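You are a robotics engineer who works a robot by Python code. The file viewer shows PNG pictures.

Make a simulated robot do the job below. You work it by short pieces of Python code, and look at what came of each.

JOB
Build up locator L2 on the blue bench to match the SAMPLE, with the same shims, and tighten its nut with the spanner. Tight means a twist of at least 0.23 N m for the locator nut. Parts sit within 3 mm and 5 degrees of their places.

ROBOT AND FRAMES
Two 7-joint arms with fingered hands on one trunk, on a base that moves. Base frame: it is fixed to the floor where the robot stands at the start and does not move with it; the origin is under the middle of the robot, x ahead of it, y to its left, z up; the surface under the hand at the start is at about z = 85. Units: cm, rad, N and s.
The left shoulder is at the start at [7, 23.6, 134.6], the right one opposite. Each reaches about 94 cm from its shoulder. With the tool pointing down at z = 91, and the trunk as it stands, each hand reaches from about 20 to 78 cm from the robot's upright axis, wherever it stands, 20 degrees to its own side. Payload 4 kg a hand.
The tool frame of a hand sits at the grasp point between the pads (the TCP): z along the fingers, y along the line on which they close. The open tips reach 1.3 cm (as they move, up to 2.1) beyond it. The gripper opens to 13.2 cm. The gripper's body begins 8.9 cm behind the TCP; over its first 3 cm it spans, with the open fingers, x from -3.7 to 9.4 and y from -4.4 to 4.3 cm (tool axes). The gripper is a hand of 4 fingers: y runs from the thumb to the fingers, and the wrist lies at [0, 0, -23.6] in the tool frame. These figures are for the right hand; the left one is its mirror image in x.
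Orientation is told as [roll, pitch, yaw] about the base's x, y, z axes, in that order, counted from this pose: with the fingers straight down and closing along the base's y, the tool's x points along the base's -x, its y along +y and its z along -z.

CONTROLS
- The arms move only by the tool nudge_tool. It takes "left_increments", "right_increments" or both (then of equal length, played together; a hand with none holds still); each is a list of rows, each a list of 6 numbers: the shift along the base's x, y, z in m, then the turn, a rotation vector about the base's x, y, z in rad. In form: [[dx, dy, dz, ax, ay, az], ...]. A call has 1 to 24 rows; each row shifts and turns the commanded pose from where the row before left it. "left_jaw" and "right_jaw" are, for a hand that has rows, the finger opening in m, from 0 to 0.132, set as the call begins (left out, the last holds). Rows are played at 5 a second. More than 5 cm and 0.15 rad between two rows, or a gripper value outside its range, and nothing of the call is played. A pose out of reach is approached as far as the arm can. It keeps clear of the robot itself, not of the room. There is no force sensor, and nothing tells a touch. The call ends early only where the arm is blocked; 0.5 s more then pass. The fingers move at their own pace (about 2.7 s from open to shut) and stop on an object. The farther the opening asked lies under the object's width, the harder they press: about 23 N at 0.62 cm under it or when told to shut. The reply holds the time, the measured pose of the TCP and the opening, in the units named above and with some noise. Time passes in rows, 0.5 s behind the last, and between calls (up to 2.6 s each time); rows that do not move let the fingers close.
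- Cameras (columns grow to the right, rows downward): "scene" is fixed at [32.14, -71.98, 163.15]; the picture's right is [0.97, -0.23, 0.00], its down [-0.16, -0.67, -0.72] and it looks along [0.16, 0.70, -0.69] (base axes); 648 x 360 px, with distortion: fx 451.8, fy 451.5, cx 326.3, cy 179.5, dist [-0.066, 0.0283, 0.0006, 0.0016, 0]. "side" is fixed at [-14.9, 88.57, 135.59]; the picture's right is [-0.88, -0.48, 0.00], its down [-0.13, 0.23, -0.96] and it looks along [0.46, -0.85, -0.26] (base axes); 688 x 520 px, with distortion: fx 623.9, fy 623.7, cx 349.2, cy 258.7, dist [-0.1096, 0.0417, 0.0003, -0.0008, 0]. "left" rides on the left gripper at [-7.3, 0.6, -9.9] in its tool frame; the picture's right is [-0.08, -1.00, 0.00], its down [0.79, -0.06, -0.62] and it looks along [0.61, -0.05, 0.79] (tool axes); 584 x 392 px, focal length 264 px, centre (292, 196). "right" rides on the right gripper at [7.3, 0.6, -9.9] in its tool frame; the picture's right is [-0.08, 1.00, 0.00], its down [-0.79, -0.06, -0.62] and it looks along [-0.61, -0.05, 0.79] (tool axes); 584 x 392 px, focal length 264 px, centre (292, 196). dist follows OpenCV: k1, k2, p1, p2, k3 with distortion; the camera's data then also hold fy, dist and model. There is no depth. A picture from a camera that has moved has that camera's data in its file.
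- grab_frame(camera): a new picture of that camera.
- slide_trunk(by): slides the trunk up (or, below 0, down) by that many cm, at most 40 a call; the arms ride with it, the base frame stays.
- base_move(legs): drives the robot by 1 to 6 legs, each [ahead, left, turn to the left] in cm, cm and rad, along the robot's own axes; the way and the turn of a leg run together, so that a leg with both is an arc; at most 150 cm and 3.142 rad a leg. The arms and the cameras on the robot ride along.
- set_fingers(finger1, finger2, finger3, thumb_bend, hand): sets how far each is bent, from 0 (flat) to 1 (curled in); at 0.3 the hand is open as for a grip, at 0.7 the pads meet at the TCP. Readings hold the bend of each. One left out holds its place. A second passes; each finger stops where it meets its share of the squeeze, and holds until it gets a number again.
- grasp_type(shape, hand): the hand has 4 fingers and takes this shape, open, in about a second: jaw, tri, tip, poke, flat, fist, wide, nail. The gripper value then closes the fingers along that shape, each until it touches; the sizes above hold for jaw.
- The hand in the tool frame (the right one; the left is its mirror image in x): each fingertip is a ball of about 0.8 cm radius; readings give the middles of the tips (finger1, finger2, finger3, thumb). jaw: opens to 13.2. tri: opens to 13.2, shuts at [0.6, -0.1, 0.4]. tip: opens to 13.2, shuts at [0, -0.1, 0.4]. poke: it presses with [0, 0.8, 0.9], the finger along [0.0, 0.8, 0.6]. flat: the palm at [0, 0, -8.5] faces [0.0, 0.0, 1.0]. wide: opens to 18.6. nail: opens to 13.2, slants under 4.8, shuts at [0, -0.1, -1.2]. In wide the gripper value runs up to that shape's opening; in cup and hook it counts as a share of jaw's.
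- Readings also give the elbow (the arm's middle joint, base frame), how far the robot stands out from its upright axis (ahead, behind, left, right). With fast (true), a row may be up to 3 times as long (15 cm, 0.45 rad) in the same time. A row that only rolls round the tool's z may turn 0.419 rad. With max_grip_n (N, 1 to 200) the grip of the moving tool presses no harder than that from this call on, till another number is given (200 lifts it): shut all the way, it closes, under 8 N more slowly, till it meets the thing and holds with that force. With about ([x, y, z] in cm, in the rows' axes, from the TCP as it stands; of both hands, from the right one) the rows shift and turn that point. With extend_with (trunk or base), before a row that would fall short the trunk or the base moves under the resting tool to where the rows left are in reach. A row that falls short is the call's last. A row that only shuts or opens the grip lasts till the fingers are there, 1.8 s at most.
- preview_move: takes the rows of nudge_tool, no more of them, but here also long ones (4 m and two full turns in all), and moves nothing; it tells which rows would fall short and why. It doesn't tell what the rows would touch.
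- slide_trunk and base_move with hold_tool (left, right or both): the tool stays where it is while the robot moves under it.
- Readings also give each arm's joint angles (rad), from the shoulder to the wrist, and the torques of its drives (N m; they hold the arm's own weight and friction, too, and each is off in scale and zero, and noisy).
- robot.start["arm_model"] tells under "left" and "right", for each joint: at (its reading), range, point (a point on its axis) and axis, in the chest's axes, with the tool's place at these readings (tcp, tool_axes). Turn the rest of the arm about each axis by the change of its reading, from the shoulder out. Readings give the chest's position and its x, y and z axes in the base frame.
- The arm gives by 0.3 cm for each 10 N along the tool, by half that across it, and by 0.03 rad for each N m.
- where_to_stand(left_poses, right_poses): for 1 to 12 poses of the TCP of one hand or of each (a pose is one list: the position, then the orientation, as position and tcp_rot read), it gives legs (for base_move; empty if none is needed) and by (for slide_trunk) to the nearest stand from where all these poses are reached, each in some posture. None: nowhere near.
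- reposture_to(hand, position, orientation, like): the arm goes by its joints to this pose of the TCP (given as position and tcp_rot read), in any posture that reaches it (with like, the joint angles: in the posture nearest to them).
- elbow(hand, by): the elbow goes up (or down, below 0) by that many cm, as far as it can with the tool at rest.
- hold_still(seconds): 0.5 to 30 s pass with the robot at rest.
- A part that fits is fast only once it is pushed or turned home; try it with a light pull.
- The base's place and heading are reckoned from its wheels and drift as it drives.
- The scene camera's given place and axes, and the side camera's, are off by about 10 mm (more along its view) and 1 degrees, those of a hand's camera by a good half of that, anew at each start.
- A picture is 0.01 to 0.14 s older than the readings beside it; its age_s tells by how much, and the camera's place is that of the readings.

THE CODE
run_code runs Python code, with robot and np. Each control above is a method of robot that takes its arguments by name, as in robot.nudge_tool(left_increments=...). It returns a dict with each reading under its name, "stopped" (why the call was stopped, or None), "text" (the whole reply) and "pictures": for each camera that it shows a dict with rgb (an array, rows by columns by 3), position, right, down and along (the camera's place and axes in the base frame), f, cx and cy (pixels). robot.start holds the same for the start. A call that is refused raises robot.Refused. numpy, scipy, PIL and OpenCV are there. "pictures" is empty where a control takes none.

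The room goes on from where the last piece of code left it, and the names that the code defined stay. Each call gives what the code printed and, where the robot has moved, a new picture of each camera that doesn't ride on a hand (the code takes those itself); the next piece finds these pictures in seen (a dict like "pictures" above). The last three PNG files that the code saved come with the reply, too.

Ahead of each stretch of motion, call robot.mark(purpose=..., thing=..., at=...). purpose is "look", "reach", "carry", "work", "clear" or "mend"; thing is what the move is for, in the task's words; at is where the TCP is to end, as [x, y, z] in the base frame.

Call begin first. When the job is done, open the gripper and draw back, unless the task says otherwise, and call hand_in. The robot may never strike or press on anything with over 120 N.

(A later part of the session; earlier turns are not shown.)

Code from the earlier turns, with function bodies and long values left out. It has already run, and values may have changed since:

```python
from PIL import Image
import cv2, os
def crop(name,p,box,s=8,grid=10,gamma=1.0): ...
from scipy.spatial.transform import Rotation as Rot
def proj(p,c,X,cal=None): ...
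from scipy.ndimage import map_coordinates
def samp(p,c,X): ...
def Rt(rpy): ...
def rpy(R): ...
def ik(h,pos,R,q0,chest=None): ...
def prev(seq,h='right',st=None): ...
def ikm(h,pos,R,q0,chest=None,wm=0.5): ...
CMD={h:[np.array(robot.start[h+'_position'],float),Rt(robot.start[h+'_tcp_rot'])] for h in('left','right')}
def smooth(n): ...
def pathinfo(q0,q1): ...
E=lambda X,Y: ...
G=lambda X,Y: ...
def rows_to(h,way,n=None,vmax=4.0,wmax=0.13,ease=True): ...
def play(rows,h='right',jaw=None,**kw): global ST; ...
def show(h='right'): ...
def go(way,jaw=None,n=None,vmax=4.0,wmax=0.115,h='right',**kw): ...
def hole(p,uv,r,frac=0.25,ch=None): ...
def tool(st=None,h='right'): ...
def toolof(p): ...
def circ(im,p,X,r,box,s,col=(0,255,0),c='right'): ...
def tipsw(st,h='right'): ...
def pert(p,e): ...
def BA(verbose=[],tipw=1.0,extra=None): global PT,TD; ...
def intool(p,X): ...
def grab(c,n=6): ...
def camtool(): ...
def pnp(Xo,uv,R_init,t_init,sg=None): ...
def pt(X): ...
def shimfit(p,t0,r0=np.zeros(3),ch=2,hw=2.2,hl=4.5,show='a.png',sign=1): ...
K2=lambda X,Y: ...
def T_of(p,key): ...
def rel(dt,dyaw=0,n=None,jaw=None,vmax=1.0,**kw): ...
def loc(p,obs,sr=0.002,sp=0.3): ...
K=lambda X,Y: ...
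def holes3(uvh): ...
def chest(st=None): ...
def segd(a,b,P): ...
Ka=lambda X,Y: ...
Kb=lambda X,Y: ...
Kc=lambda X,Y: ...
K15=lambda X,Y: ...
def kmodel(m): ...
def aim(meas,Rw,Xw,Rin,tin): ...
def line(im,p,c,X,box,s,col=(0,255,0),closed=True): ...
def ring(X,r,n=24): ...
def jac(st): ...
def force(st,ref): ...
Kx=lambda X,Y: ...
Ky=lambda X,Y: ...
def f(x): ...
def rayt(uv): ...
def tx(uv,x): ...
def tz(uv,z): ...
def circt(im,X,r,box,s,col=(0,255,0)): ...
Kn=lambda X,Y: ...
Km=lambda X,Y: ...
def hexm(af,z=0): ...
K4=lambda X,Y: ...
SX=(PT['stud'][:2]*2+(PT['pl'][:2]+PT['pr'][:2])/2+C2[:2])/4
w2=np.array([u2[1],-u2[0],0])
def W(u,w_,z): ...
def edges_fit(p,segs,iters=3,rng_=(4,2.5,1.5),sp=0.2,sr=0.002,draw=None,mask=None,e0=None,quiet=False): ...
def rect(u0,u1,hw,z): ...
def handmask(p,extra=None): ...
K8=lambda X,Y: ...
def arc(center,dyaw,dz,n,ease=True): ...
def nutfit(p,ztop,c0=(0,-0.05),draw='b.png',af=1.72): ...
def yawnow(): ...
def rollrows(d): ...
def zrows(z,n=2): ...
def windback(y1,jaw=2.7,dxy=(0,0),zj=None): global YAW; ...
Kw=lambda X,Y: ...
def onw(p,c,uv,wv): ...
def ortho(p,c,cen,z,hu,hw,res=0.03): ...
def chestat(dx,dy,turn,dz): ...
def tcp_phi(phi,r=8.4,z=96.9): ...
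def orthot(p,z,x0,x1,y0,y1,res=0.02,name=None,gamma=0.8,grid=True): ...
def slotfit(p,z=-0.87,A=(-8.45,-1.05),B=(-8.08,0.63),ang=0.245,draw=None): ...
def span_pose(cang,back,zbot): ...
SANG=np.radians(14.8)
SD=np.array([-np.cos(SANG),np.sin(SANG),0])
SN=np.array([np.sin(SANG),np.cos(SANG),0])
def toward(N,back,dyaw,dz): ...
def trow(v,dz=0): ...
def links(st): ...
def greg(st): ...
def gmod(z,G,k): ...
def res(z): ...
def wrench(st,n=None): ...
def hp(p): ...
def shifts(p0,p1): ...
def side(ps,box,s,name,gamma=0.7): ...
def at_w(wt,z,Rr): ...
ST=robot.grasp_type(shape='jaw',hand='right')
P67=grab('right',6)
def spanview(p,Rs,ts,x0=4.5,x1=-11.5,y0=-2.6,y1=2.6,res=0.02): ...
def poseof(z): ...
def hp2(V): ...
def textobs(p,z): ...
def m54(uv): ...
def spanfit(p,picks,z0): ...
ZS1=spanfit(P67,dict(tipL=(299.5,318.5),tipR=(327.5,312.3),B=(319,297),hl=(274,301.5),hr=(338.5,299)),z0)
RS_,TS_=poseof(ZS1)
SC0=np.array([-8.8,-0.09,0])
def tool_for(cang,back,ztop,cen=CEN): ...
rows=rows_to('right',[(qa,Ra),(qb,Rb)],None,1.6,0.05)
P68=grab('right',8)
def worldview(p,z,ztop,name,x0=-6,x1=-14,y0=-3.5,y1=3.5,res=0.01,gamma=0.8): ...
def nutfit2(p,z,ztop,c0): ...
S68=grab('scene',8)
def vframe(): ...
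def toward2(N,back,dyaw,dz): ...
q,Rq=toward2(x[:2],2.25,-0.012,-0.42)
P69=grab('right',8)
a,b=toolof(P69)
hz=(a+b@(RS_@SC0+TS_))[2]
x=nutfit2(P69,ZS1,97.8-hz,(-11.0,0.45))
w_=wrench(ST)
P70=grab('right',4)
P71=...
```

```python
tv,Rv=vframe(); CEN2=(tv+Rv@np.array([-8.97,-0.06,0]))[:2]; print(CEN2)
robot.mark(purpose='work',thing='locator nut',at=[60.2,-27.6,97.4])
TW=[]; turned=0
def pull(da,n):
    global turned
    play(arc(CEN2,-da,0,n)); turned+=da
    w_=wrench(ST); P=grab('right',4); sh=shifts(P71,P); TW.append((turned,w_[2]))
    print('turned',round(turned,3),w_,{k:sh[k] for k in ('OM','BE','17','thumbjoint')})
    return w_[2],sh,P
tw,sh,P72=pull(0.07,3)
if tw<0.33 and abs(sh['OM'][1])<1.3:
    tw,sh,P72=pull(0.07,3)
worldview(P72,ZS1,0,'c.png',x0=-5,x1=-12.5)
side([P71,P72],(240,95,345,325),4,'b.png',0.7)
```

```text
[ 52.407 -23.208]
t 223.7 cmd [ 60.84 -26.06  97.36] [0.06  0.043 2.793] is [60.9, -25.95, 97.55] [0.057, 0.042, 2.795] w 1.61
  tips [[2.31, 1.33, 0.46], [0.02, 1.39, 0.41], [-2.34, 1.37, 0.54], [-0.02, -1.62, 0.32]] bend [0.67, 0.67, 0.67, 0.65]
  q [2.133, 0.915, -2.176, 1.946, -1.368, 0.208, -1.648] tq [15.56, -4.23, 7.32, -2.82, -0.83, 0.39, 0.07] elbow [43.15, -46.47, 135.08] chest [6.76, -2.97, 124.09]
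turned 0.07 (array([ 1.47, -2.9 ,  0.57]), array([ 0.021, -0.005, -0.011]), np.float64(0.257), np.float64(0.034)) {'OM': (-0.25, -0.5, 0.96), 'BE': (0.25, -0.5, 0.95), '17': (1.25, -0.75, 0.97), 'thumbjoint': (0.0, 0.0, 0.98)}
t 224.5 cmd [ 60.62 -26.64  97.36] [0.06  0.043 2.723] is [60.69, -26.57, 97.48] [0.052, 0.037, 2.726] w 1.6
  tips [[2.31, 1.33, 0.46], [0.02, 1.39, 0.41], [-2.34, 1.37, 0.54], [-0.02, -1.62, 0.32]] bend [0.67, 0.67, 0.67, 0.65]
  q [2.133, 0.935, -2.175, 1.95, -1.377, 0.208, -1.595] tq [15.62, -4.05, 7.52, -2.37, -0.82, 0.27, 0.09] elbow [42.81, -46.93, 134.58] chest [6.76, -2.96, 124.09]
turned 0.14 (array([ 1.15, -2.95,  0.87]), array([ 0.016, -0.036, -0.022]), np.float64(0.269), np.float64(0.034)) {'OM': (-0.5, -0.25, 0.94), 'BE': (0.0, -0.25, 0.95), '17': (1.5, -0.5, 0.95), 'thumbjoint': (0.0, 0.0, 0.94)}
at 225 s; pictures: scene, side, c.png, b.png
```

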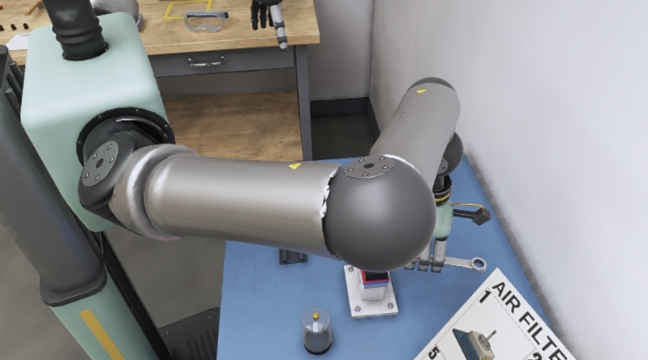

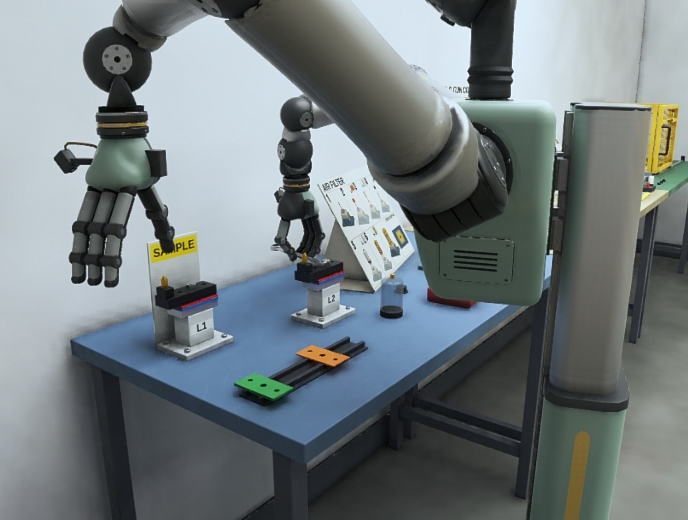

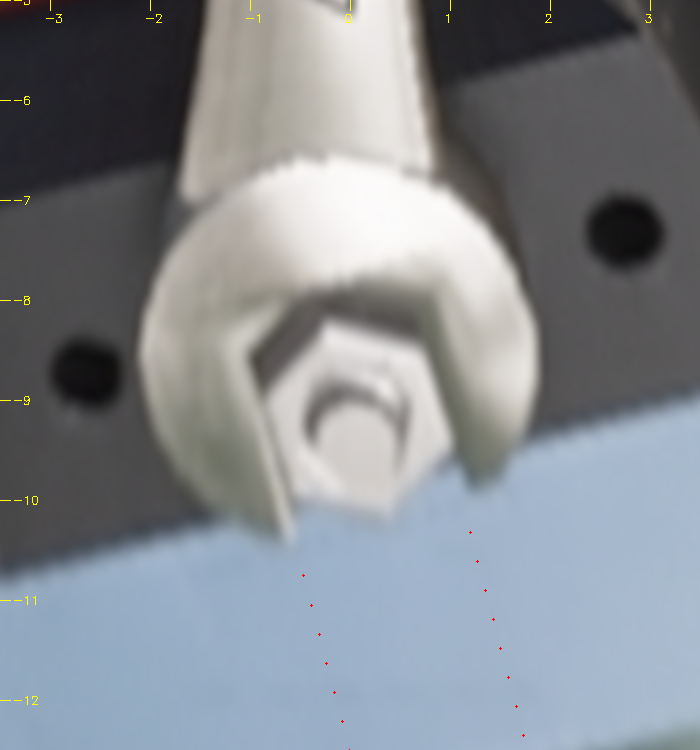

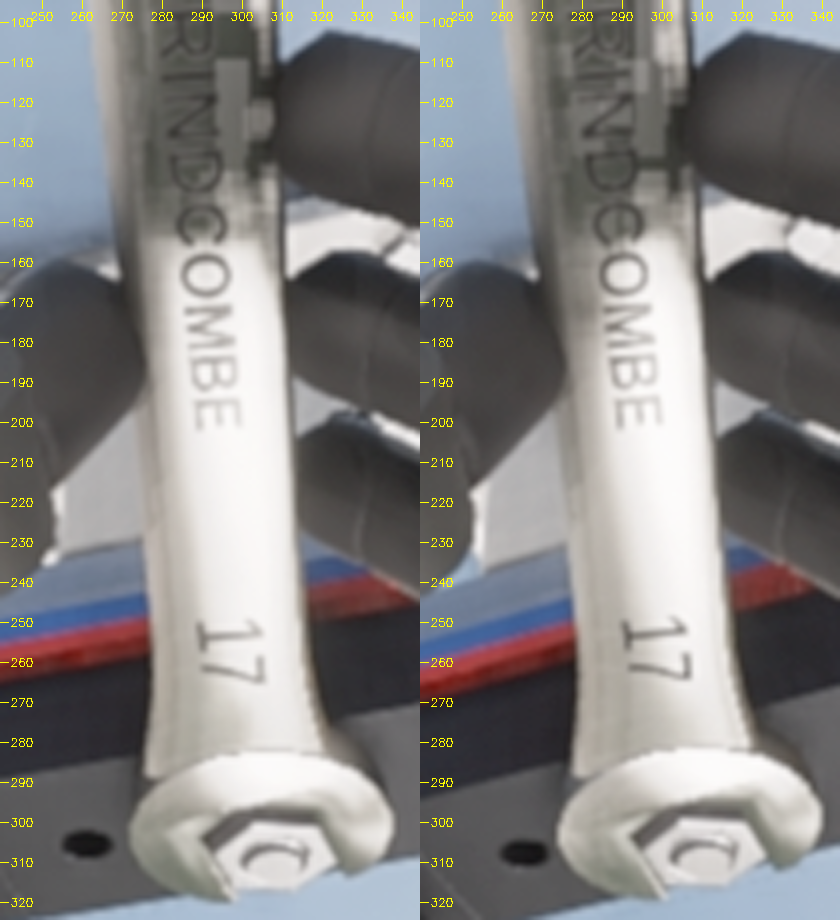

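```python
tw,sh,P73=pull(0.12,4)
if tw<0.38 and abs(sh['OM'][1])<1.3:
    tw,sh,P73=pull(0.10,4)
worldview(P73,ZS1,0,'c.png',x0=-5,x1=-12.5)
Image.fromarray(cv2.resize(P73['rgb'],None,fx=2,fy=2,interpolation=cv2.INTER_CUBIC)).save('a.png')
```

```text
t 225.8 cmd [ 60.15 -27.6   97.36] [0.06  0.043 2.603] is [60.25, -27.5, 97.74] [0.056, 0.038, 2.603] w 1.61
  tips [[2.36, 1.28, 0.5], [0.02, 1.39, 0.41], [-2.34, 1.37, 0.54], [-0.02, -1.62, 0.32]] bend [0.67, 0.67, 0.67, 0.65]
  q [2.19, 0.941, -2.244, 1.963, -1.356, 0.229, -1.48] tq [15.86, -4.81, 7.11, -2.33, -0.77, 0.69, 0.1] elbow [42.03, -47.11, 135.47] chest [6.81, -2.93, 123.94]
turned 0.26 (array([ 2.34, -3.21,  1.18]), array([ 0.002, -0.005, -0.035]), np.float64(0.305), np.float64(0.034)) {'OM': (-0.75, -0.75, 0.93), 'BE': (-0.25, -0.75, 0.93), '17': (1.5, -1.0, 0.94), 'thumbjoint': (0.0, -0.25, 0.94)}
t 227.0 cmd [ 59.67 -28.35  97.36] [0.06  0.043 2.503] is [59.77, -28.27, 97.46] [0.054, 0.038, 2.506] w 1.6
  tips [[2.36, 1.28, 0.5], [0.02, 1.39, 0.41], [-2.34, 1.37, 0.54], [-0.06, -1.69, 0.31]] bend [0.67, 0.67, 0.67, 0.65]
  q [2.192, 0.965, -2.241, 1.974, -1.372, 0.223, -1.398] tq [14.86, -5.13, 6.38, -2.74, -1.14, 0.41, 0.05] elbow [41.75, -47.56, 135.18] chest [6.78, -2.97, 123.94]
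turned 0.36 (array([ 0.65, -4.32, -0.36]), array([0.015, 0.002, 0.003]), np.float64(0.374), np.float64(0.034)) {'OM': (-1.0, -0.5, 0.93), 'BE': (-0.5, -0.5, 0.92), '17': (1.25, -0.75, 0.94), 'thumbjoint': (-0.25, 0.0, 0.88)}
at 227 s; pictures: scene, side, c.png, a.png
```

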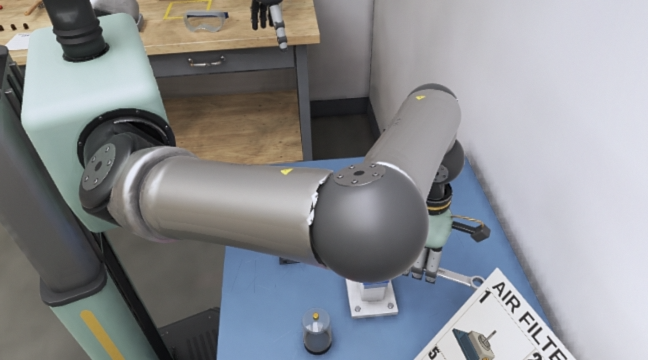

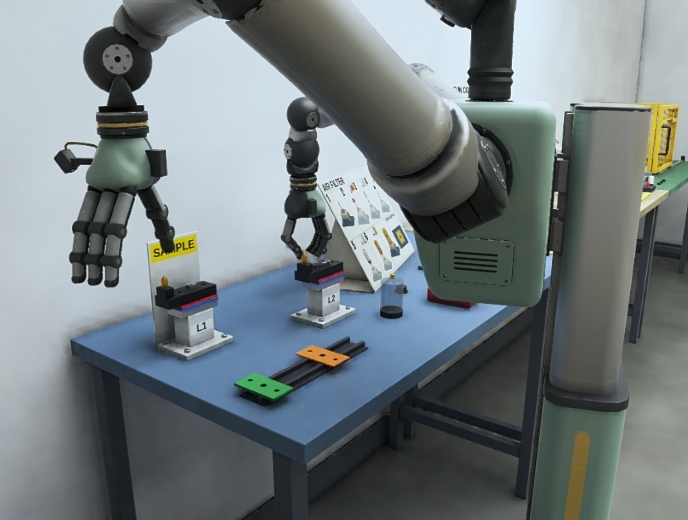

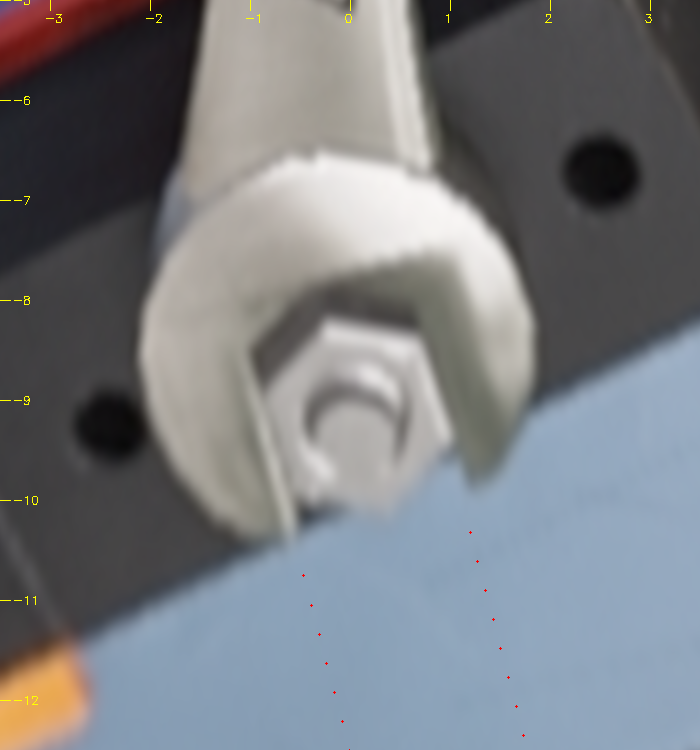

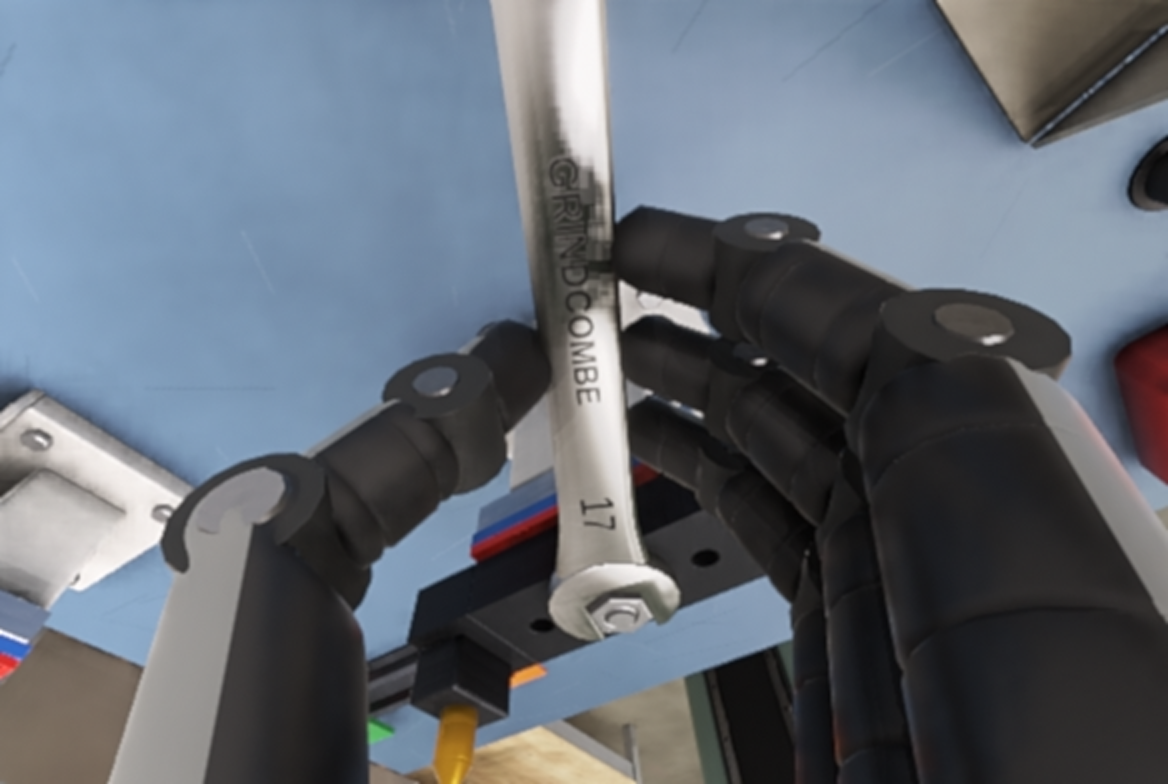

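```python
tw,sh,P74=pull(0.09,4)
LOADED=ST
worldview(P74,ZS1,0,'c.png',x0=-5,x1=-12.5)
tv,Rv=vframe(); print('ring',tv+Rv@np.array([9.7,-0.3,0]))
```

```text
t 228.2 cmd [ 59.18 -28.98  97.36] [0.06  0.043 2.413] is [59.41, -28.84, 97.61] [0.052, 0.044, 2.417] w 1.58
  tips [[2.36, 1.28, 0.5], [-0.02, 1.4, 0.52], [-2.34, 1.37, 0.54], [-0.06, -1.69, 0.31]] bend [0.67, 0.67, 0.67, 0.65]
  q [2.196, 0.988, -2.236, 1.983, -1.386, 0.222, -1.319] tq [14.51, -5.17, 6.8, -2.59, -1.17, 0.43, 0.15] elbow [41.01, -48.11, 135.0] chest [6.79, -2.96, 123.94]
turned 0.45 (array([ 0.56, -4.41,  0.46]), array([ 0.014, -0.012, -0.072]), np.float64(0.453), np.float64(0.035)) {'OM': (-1.5, -0.25, 0.91), 'BE': (-0.5, -0.5, 0.89), '17': (2.25, -1.0, 0.93), 'thumbjoint': (-0.5, 0.0, 0.89)}
ring [ 66.5   -35.456  97.52 ]
at 228 s; pictures: scene, side, c.png
```

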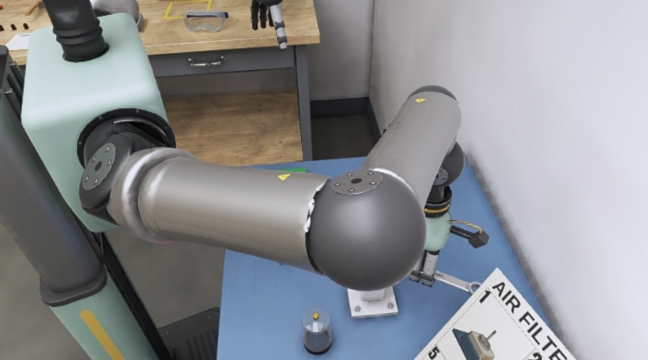

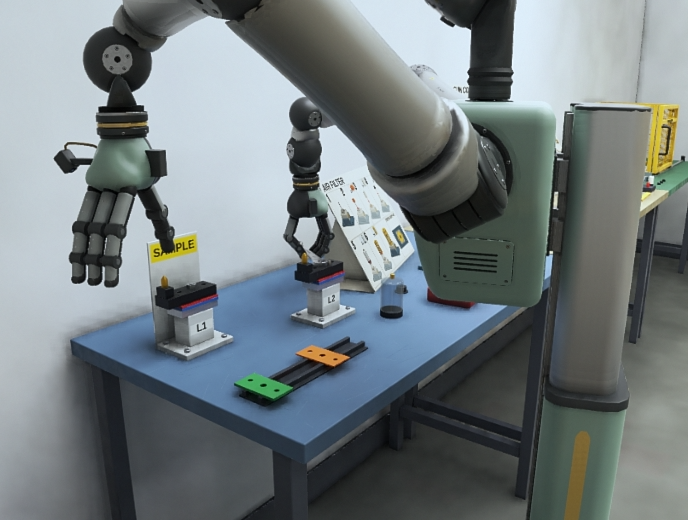

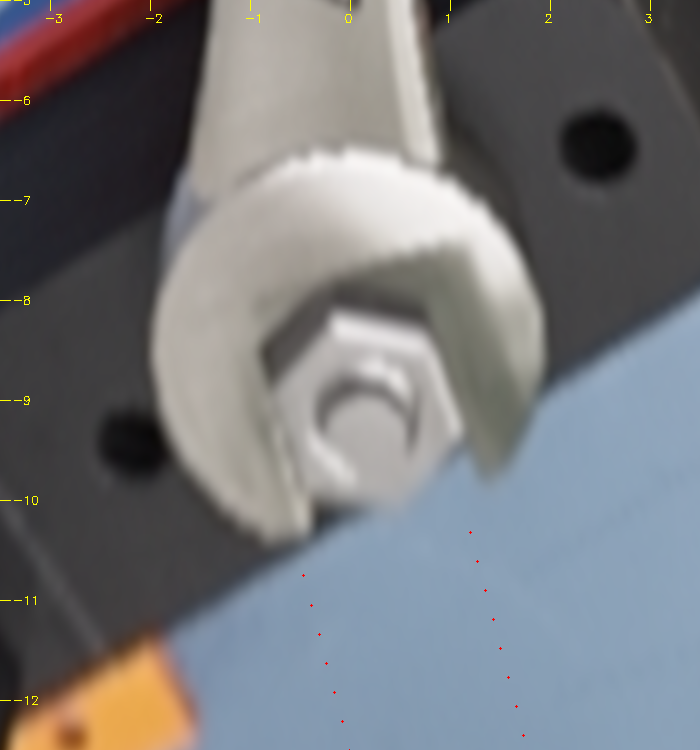

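```python
robot.mark(purpose='clear',thing='spanner off the locator nut',at=[60.6,-29.0,98.8])
play(arc(CEN2,0.06,0,2))
w_=wrench(ST); print(w_)
P75=grab('right',4); print(shifts(P69,P75)); worldview(P75,ZS1,0,'b.png',x0=-5,x1=-12.5)
if abs(w_[2])<0.13:
    R=vframe()[1]
    play([trow(-SD*0.2,0.15),trow(-SD*0.35,0.35),trow(-SD*0.45,0.5),trow(-SD*0.4,0.4)])
    print(wrench(ST))
    P76=grab('right',6); print(shifts(P69,P76)); crop('c.png',P76,(230,250,390,360),7,gamma=0.8)
    print(tx((80,267),0.8),tx((80,267),0.0))
```

```text
t 228.8 cmd [ 59.51 -28.57  97.36] [0.06  0.043 2.473] is [59.38, -28.72, 97.52] [0.058, 0.045, 2.472] w 1.57
  tips [[2.3, 1.49, 0.51], [-0.02, 1.4, 0.52], [-2.3, 1.33, 0.5], [-0.06, -1.69, 0.31]] bend [0.67, 0.67, 0.67, 0.65]
  q [2.194, 0.976, -2.234, 1.981, -1.386, 0.22, -1.367] tq [14.82, -5.48, 7.68, -2.66, -0.36, 0.35, -0.03] elbow [41.64, -47.85, 135.11] chest [6.73, -3.02, 123.81]
(array([ 0.88, -1.83,  0.24]), array([ 0.014, -0.012,  0.066]), np.float64(0.093), np.float64(0.035))
{'G': (-0.75, -0.75, 0.46), 'DC': (-1.0, -0.75, 0.7), 'OM': (-1.0, -1.0, 0.94), 'BE': (-1.25, -0.75, 0.93), '17': (-1.25, -0.75, 0.96), 'thumbjoint': (-0.5, -0.25, 0.92), 'f2seam': (-1.5, -0.5, 0.75)}
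t 230.1 cmd [ 60.8  -29.12  98.76] [0.06  0.043 2.473] is [60.82, -29.3, 98.9] [0.059, 0.043, 2.474] w 1.57
  tips [[2.3, 1.49, 0.51], [-0.02, 1.4, 0.52], [-2.27, 1.35, 0.56], [0.01, -1.62, 0.27]] bend [0.67, 0.67, 0.67, 0.65]
  q [2.222, 0.958, -2.25, 1.923, -1.398, 0.255, -1.417] tq [15.59, -6.2, 8.07, -3.14, -0.1, -0.15, 0.07] elbow [41.19, -47.61, 135.85] chest [6.7, -3.0, 123.86]
(array([-0.68, -0.54, -0.06]), array([ 0.023, -0.053, -0.004]), np.float64(0.057), np.float64(0.036))
{'G': (-1.75, -0.25, 0.36), 'DC': (-1.25, -0.5, 0.74), 'OM': (-1.0, -0.5, 0.91), 'BE': (-0.75, -0.5, 0.93), '17': (0.0, -0.25, 0.95), 'thumbjoint': (-0.5, -0.25, 0.94), 'f2seam': (-1.75, -0.75, 0.63)}
[ 0.8   -5.893 -4.556] [ 0.    -6.794 -3.906]
at 230 s; pictures: scene, side, b.png, c.png
```

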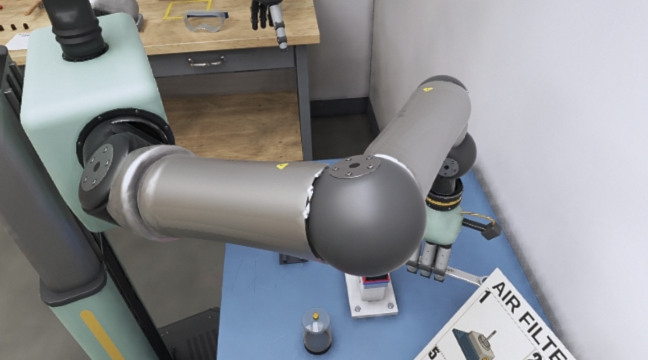

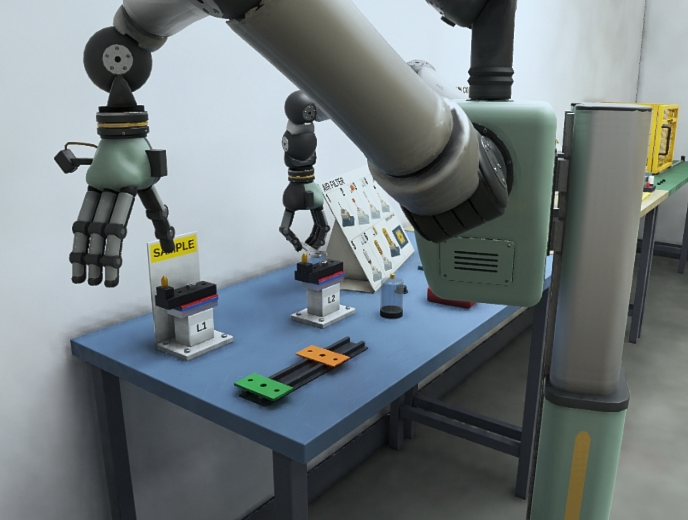

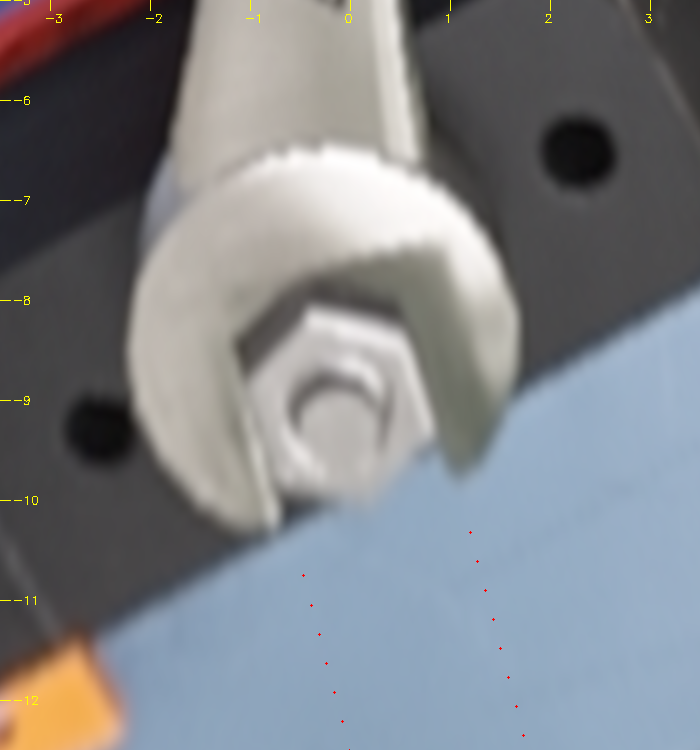

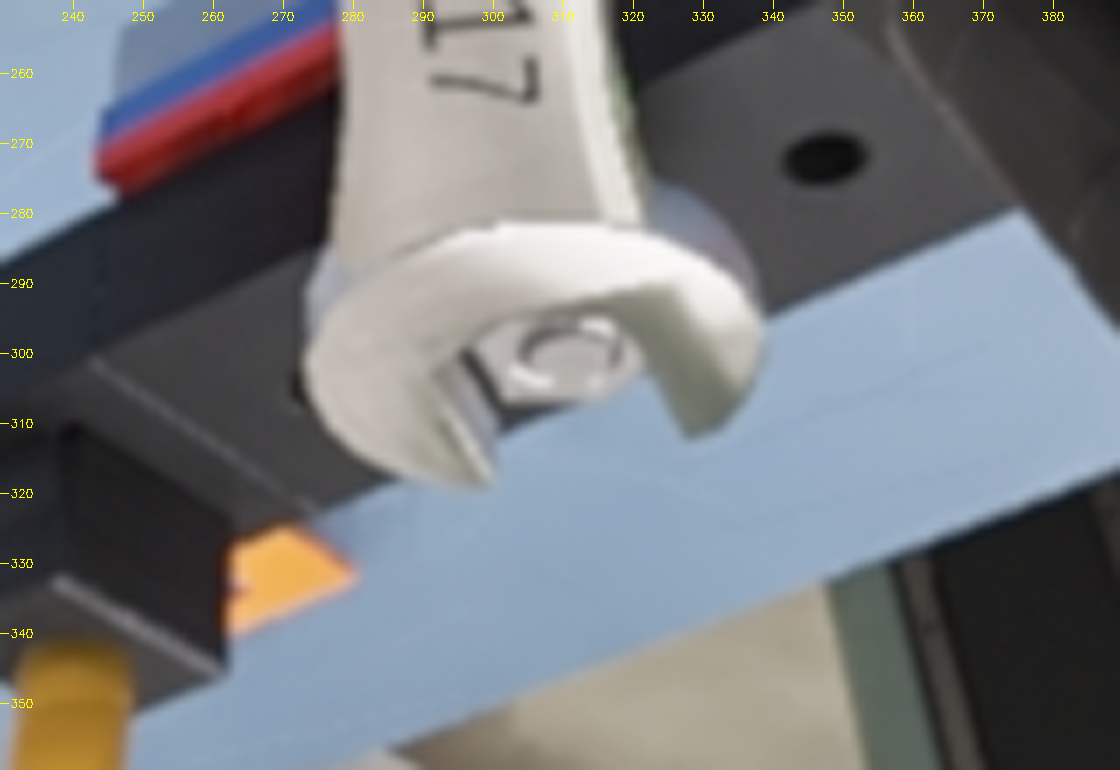

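```python
def tilt(yaw,roll): return Rt([0,0,yaw])@Rot.from_rotvec([-roll,0,0]).as_matrix()@Rot.from_rotvec([0,0.043,0]).as_matrix()
p,R=CMD['right']
Rf=tilt(1.415,0.03); pf=np.array([79.95,-16.25,0])-Rf@TS_; pf[2]=87.3
WAY=[(np.array([65.0,-27.6,99.0]),tilt(2.33,0.055)),(np.array([73.5,-20.8,94.5]),tilt(1.8,0.04)),(pf+[-0.8,-0.3,1.6],tilt(1.47,0.03)),(pf,Rf)]
rows=rows_to('right',WAY,None,2.6,0.11); print(np.round(np.array(rows)*[100,100,100,1,1,1],2))
pp,RR=p.copy(),R.copy()
for r in rows:
    pp=pp+np.array(r[:3])*100; RR=Rot.from_rotvec(r[3:]).as_matrix()@RR
    print('head',(pp+RR@(RS_@np.array([-8.8,0,0.66])+TS_)).round(1),'ring',(pp+RR@(RS_@np.array([9.7,-0.3,0.66])+TS_)).round(1),'knuckle w',round((pp+RR@np.array([0,-6,-4.5]))@w2,1))
print(robot.preview_move(right_increments=[[float(v) for v in r] for r in rows])['text'])
```

```text
[[ 1.43  0.52  0.08  0.   -0.   -0.05]
 [ 1.52  0.55  0.09  0.   -0.   -0.05]
 [ 1.56  0.7  -0.08  0.   -0.   -0.06]
 [ 1.36  1.09 -0.72  0.   -0.   -0.08]
 [ 1.5   1.2  -0.8   0.   -0.   -0.09]
 [ 1.62  1.3  -0.86  0.   -0.   -0.1 ]
 [ 1.69  1.35 -0.89  0.   -0.   -0.11]
 [ 1.69  1.35 -0.89  0.   -0.   -0.11]
 [ 1.56  1.15 -1.33  0.   -0.   -0.09]
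 [ 1.43  1.03 -1.35  0.   -0.   -0.08]
 [ 1.29  0.93 -1.22  0.   -0.   -0.07]
 [ 1.15  0.83 -1.09  0.   -0.   -0.06]
 [ 0.98  0.66 -1.06  0.   -0.   -0.06]
 [ 0.67  0.25 -1.34 -0.    0.   -0.05]]
head [ 55.5 -23.1  98.3] ring [ 69.6 -35.   98.3] knuckle w 68.8
head [ 57.3 -22.2  98.4] ring [ 70.8 -34.8  98.4] knuckle w 70.5
head [ 59.2 -21.1  98.3] ring [ 71.9 -34.5  98.3] knuckle w 72.2
head [ 61.1 -19.5  97.6] ring [ 72.7 -34.   97.6] knuckle w 73.8
head [ 63.3 -17.8  96.8] ring [ 73.4 -33.3  96.8] knuckle w 75.6
head [ 65.7 -16.1  96. ] ring [ 74.2 -32.5  96. ] knuckle w 77.4
head [ 68.2 -14.3  95.1] ring [ 74.9 -31.6  95.1] knuckle w 79.2
head [ 70.7 -12.7  94.2] ring [ 75.7 -30.5  94.2] knuckle w 81.0
head [ 73.  -11.4  92.9] ring [ 76.4 -29.6  92.9] knuckle w 82.6
head [ 75.2 -10.2  91.5] ring [ 77.  -28.6  91.5] knuckle w 84.0
head [77.1 -9.2 90.3] ring [ 77.6 -27.7  90.3] knuckle w 85.2
head [78.8 -8.4 89.2] ring [ 78.1 -26.9  89.2] knuckle w 86.3
head [80.2 -7.8 88.1] ring [ 78.6 -26.2  88.1] knuckle w 87.2
head [81.3 -7.6 86.8] ring [ 78.8 -25.9  86.8] knuckle w 87.8
every row is in reach
right fingertips at the last pose, as now bent (base frame): [[78.4, -18.3, 87.1], [78.8, -16.0, 87.0], [79.1, -13.7, 86.9], [81.8, -16.5, 87.2]]
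at 230 s; pictures: scene, side
```

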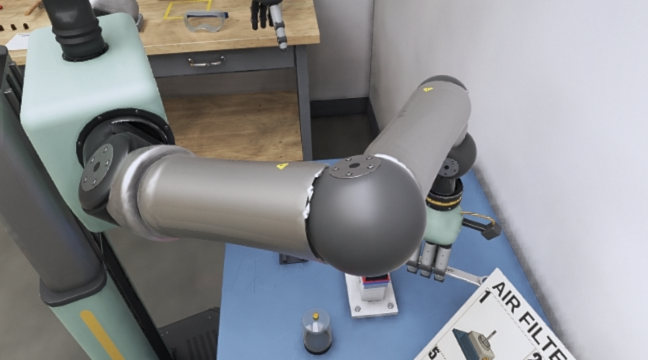

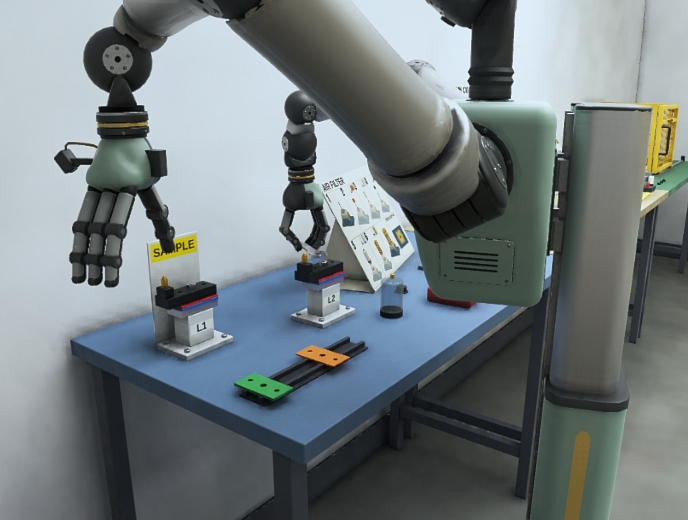

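```python
robot.mark(purpose='carry',thing='spanner back to its place',at=[float(pf[0]),float(pf[1]),86.5])
play(rows)
print(wrench(ST)); REF3=ST
P77=grab('right',6); a,b=toolof(P77); print(a,rpy(b)); print(shifts(P76,P77))
Image.fromarray(cv2.resize(P77['rgb'],None,fx=2,fy=2,interpolation=cv2.INTER_CUBIC)).save('a.png')
for t in ST['right_fingertips']: print(a+b@np.array(t))
```

```text
t 234.0 cmd [ 80.22 -16.22  87.3 ] [0.03  0.043 1.416] is [80.27, -16.24, 87.44] [0.024, 0.043, 1.417] w 1.56
  tips [[2.3, 1.49, 0.51], [-0.02, 1.4, 0.52], [-2.27, 1.35, 0.56], [0.01, -1.62, 0.27]] bend [0.67, 0.67, 0.67, 0.65]
  q [1.627, 0.173, -2.265, 0.548, -1.274, 0.588, -0.784] tq [26.97, 0.74, 2.27, -5.69, -0.1, 0.06, 0.04] elbow [52.4, -21.28, 123.88] chest [6.78, -2.9, 124.07]
(array([-0.63, -0.63,  0.7 ]), array([0.005, 0.006, 0.012]), np.float64(0.078), np.float64(0.08))
[ 80.306 -16.152  87.397] [0.023 0.043 1.415]
{'G': (-0.25, -1.0, 0.65), 'DC': (-0.25, -0.75, 0.28), 'OM': (-0.25, -0.25, 0.83), 'BE': (0.0, -0.25, 0.97), '17': (0.25, 1.0, 0.97), 'thumbjoint': (0.0, 0.0, 0.83), 'f2seam': (0.75, 0.25, 0.7)}
[ 78.463 -18.21   87.02 ]
[ 78.911 -15.934  86.908]
[ 79.308 -13.723  86.771]
[ 81.896 -16.425  87.091]
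at 234 s; pictures: scene, side, a.png
```

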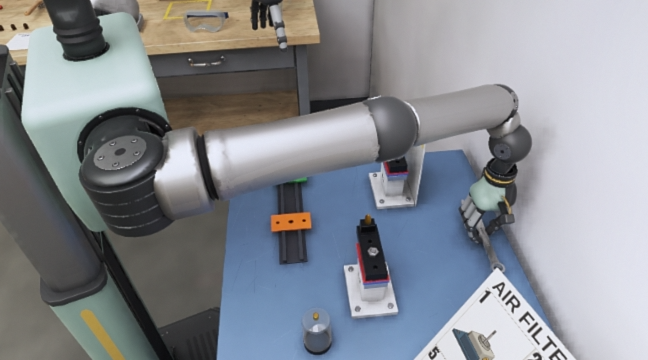

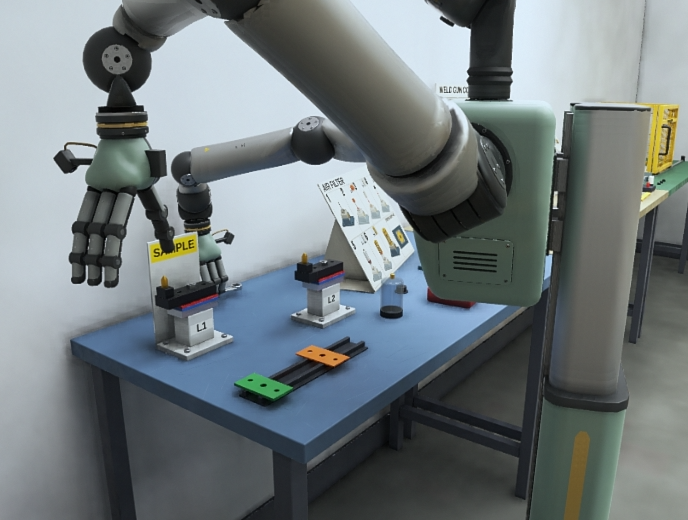

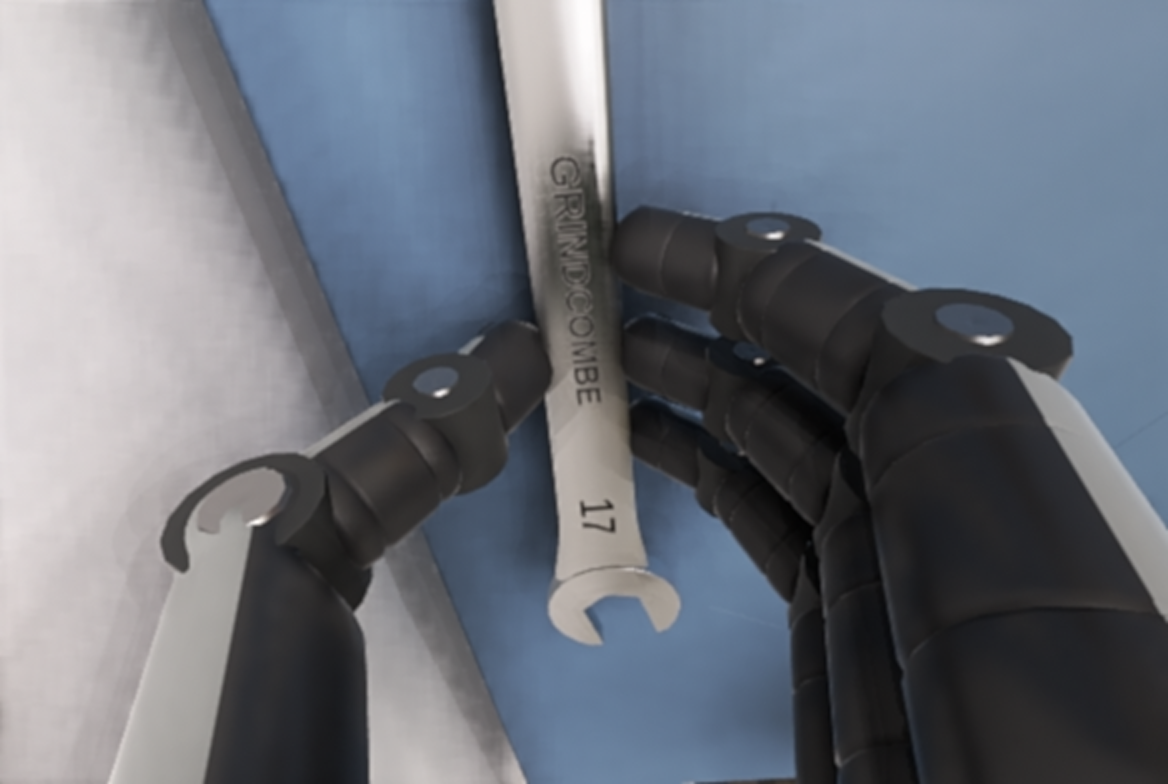

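```python
p,R=CMD['right']
Rd=Rt([0,0,1.416])@Rot.from_rotvec([-0.008,0,0]).as_matrix()@Rot.from_rotvec([0,-0.01,0]).as_matrix()
q=p.copy(); q[2]=86.28
go([(q,Rd)],n=4)
print(wrench(ST))
P78=grab('right',6); a,b=toolof(P78); print(a,rpy(b)); print(shifts(P77,P78))
Image.fromarray(cv2.resize(P78['rgb'],None,fx=2,fy=2,interpolation=cv2.INTER_CUBIC)).save('a.png')
```

```text
t 235.1 cmd [ 80.22 -16.22  86.28] [ 0.008 -0.01   1.416] is [80.17, -16.24, 86.46] [0.009, -0.013, 1.416] w 1.57
  tips [[2.26, 1.27, 0.51], [-0.02, 1.4, 0.52], [-2.27, 1.35, 0.56], [0.01, -1.62, 0.27]] bend [0.67, 0.67, 0.67, 0.65]
  q [1.628, 0.281, -2.142, 0.693, -1.23, 0.469, -0.744] tq [25.9, -0.33, 3.95, -4.67, 0.16, 0.08, 0.05] elbow [52.53, -25.2, 124.42] chest [6.77, -2.91, 124.07]
(array([ 0.56, -0.25, -0.39]), array([ 0.002, -0.006,  0.003]), np.float64(-0.177), np.float64(0.077))
[ 80.167 -16.163  86.511] [ 0.009 -0.014  1.414]
{'G': (-0.25, 1.25, 0.86), 'DC': (0.0, 1.0, 0.84), 'OM': (0.0, 0.5, 0.91), 'BE': (0.0, 0.0, 0.98), '17': (0.0, -2.0, 0.97), 'thumbjoint': (0.0, 0.0, 0.97), 'f2seam': (0.0, 0.0, 0.95)}
at 235 s; pictures: scene, side, a.png
```

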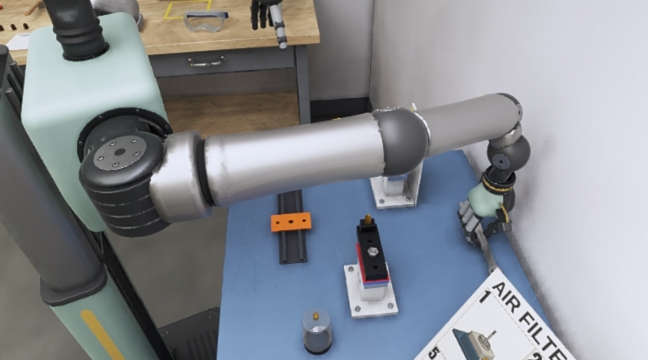

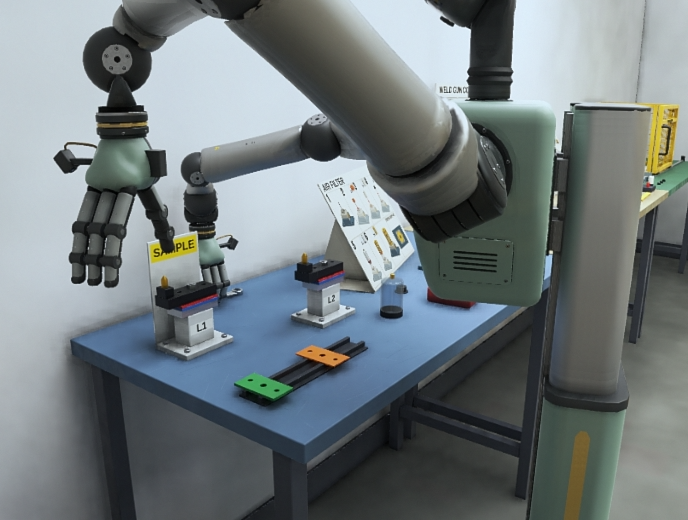

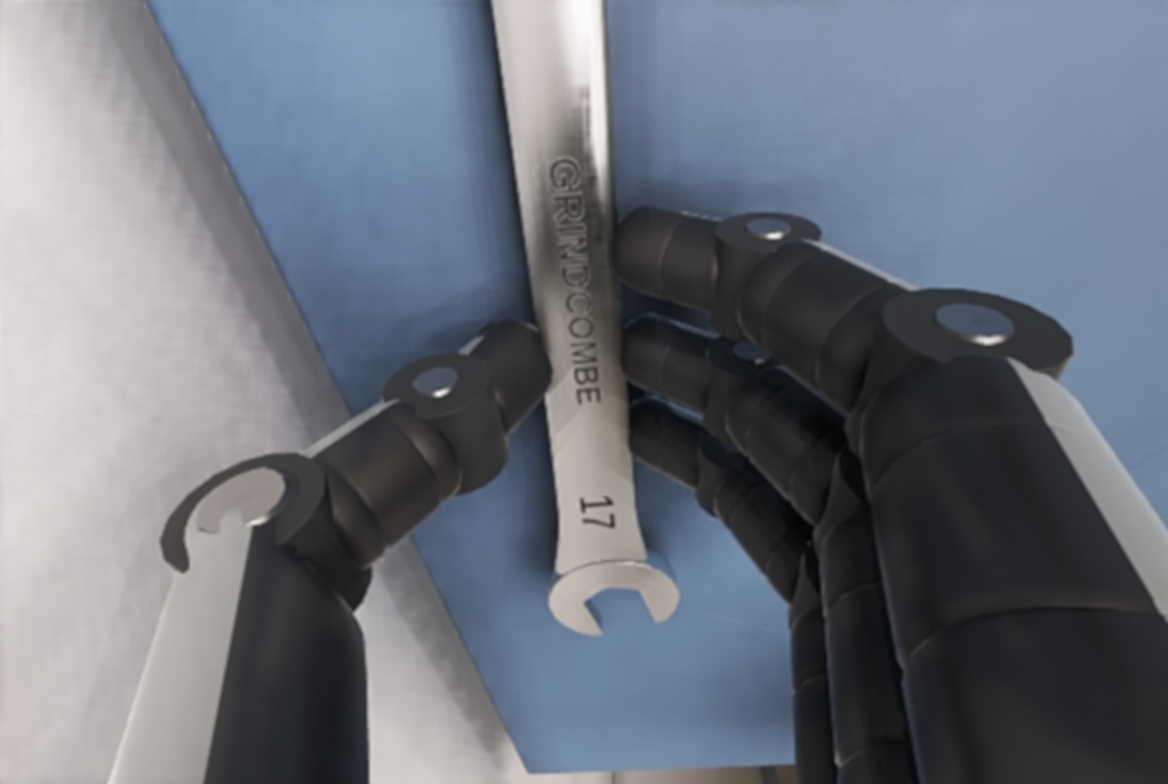

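```python
robot.mark(purpose='clear',thing='spanner',at=[72.0,-16.5,104.0])
play([[0,0,-0.0012,0,0,0],[0]*6,[0]*6],jaw=3.0)
print(wrench(ST))
P79=grab('right',6); a,b=toolof(P79); print(a,rpy(b))
Image.fromarray(cv2.resize(P79['rgb'],None,fx=2,fy=2,interpolation=cv2.INTER_CUBIC)).save('a.png')
orthot(P79,a[2]-85.72,6,-13,-5,5,0.025,'b.png');
```

```text
t 236.2 cmd [ 80.22 -16.22  86.16] [ 0.008 -0.01   1.416] is [80.13, -16.25, 86.41] [0.009, -0.013, 1.416] w 2.78
  tips [[2.27, 2.08, 0.5], [-0.03, 2.01, 0.53], [-2.27, 2.25, 0.46], [-0.02, -2.24, 0.3]] bend [0.63, 0.63, 0.62, 0.61]
  q [1.627, 0.284, -2.14, 0.696, -1.229, 0.466, -0.742] tq [24.09, 0.77, 3.57, -4.09, 0.07, -0.01, 0.05] elbow [52.78, -25.21, 124.28] chest [6.73, -2.9, 124.07]
(array([-0.  , -0.19, -3.11]), array([0.004, 0.014, 0.002]), np.float64(-0.034), np.float64(0.076))
[ 80.133 -16.185  86.468] [ 0.008 -0.015  1.415]
at 236 s; pictures: scene, side, a.png, b.png
```

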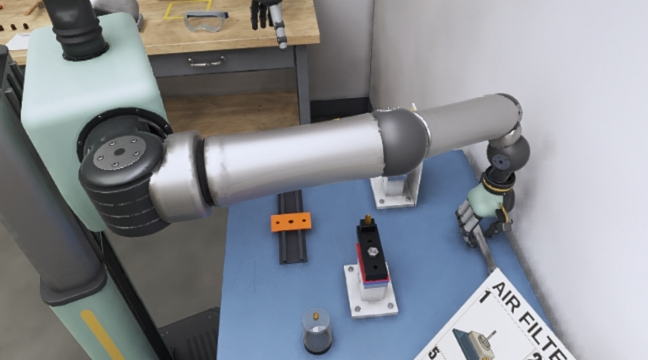

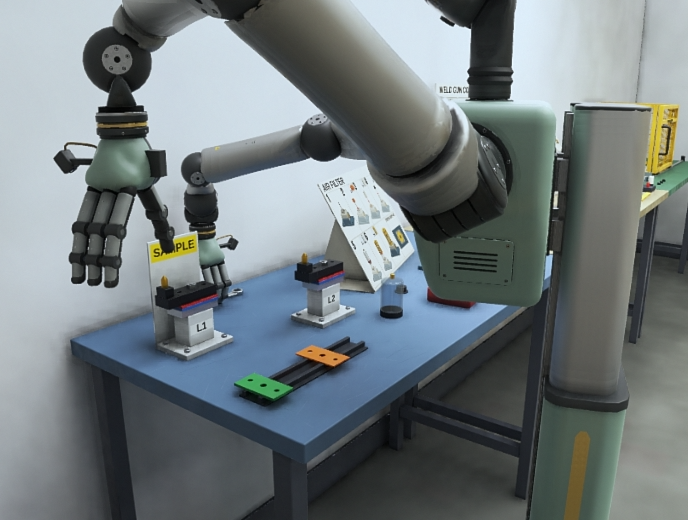

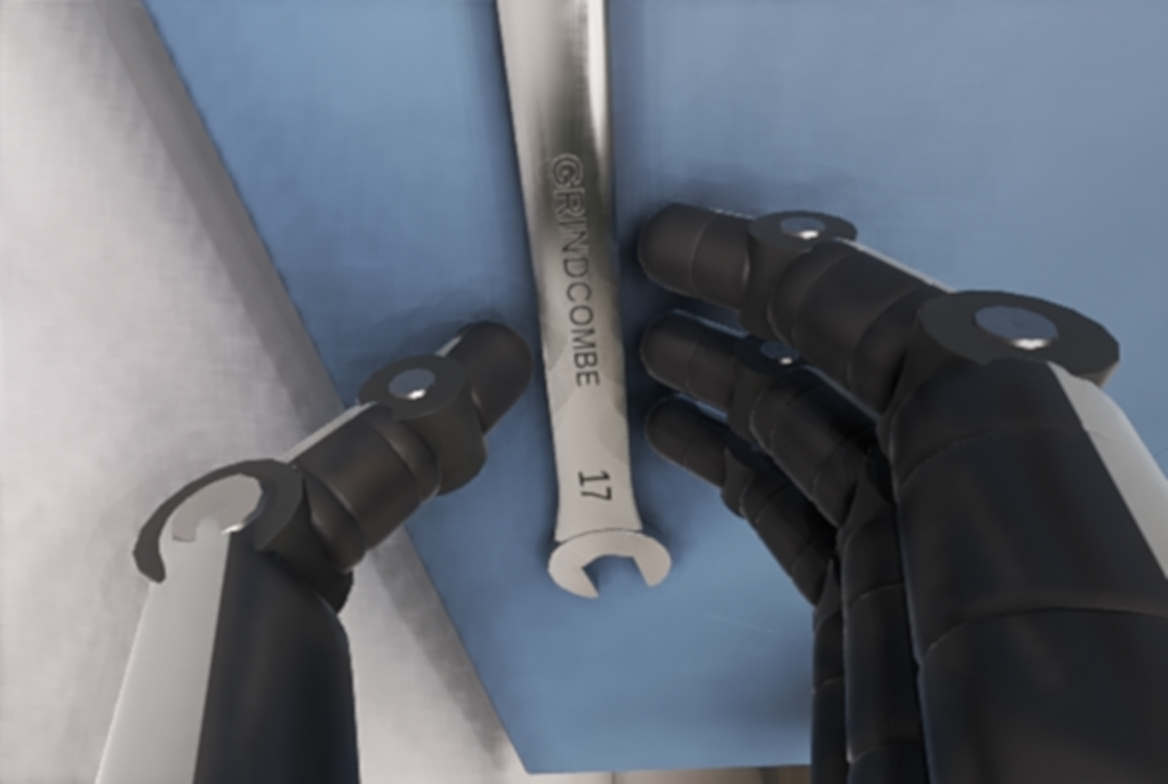

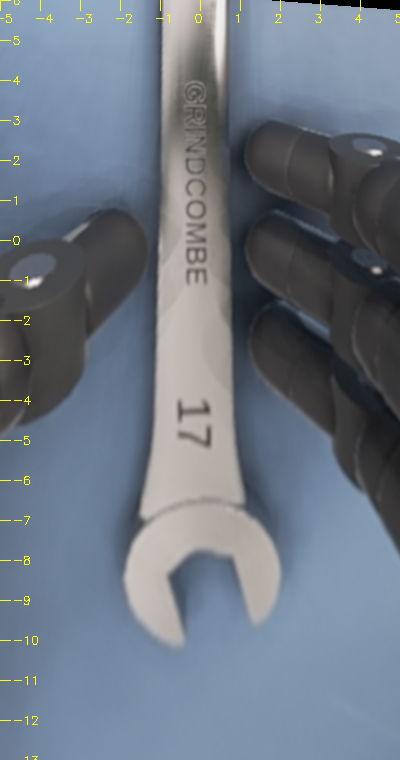

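```python
p,R=CMD['right']
play([[0,0,0.008,0,0,0],[0,0,0.014,0,0,0],[-0.006,0,0.018,0,0,0],[-0.012,0,0.018,0,0,0],[-0.014,0,0.016,0,0,0]])
go([(np.array([73.0,-17.0,108.0]),Rt([0,0,1.416]))],n=8,jaw=13.2,max_grip_n=200)
S80=grab('scene',10); D80=grab('side',10); P80=grab('right',4)
crop('a.png',S80,(330,150,520,330),6,gamma=0.8)
crop('b.png',D80,(140,220,370,370),5,gamma=0.7)
Image.fromarray(cv2.resize(P80['rgb'],None,fx=2,fy=2,interpolation=cv2.INTER_CUBIC)).save('c.png')
```

```text
t 237.7 cmd [ 77.02 -16.22  93.56] [ 0.008 -0.01   1.416] is [76.73, -16.37, 93.72] [0.004, -0.01, 1.417] w 3.12
  tips [[2.34, 2.31, 0.64], [-0.07, 2.34, 0.49], [-2.32, 2.35, 0.49], [0.06, -2.55, 0.3]] bend [0.61, 0.61, 0.61, 0.6]
  q [1.815, 0.438, -2.101, 1.073, -1.288, 0.403, -0.585] tq [24.06, -0.63, 6.67, -4.38, 0.16, -0.01, 0.03] elbow [51.65, -30.73, 130.46] chest [6.74, -2.95, 124.24]
t 240.3 cmd [ 73. -17. 108.] [0.    0.    1.416] is [72.85, -17.13, 108.23] [-0.004, 0.001, 1.415] w 13.17
  tips [[2.36, 7.33, 0.65], [0.04, 7.38, 0.57], [-2.35, 7.36, 0.52], [0.03, -7.6, 0.37]] bend [0.3, 0.3, 0.3, 0.3]
  q [2.215, 0.445, -2.304, 1.312, -1.319, 0.653, -0.483] tq [20.81, -2.46, 5.52, -6.06, 0.09, 0.07, 0.01] elbow [46.65, -31.97, 141.59] chest [6.65, -2.94, 123.99]
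at 240 s; pictures: scene, side, a.png, b.png, c.png
```

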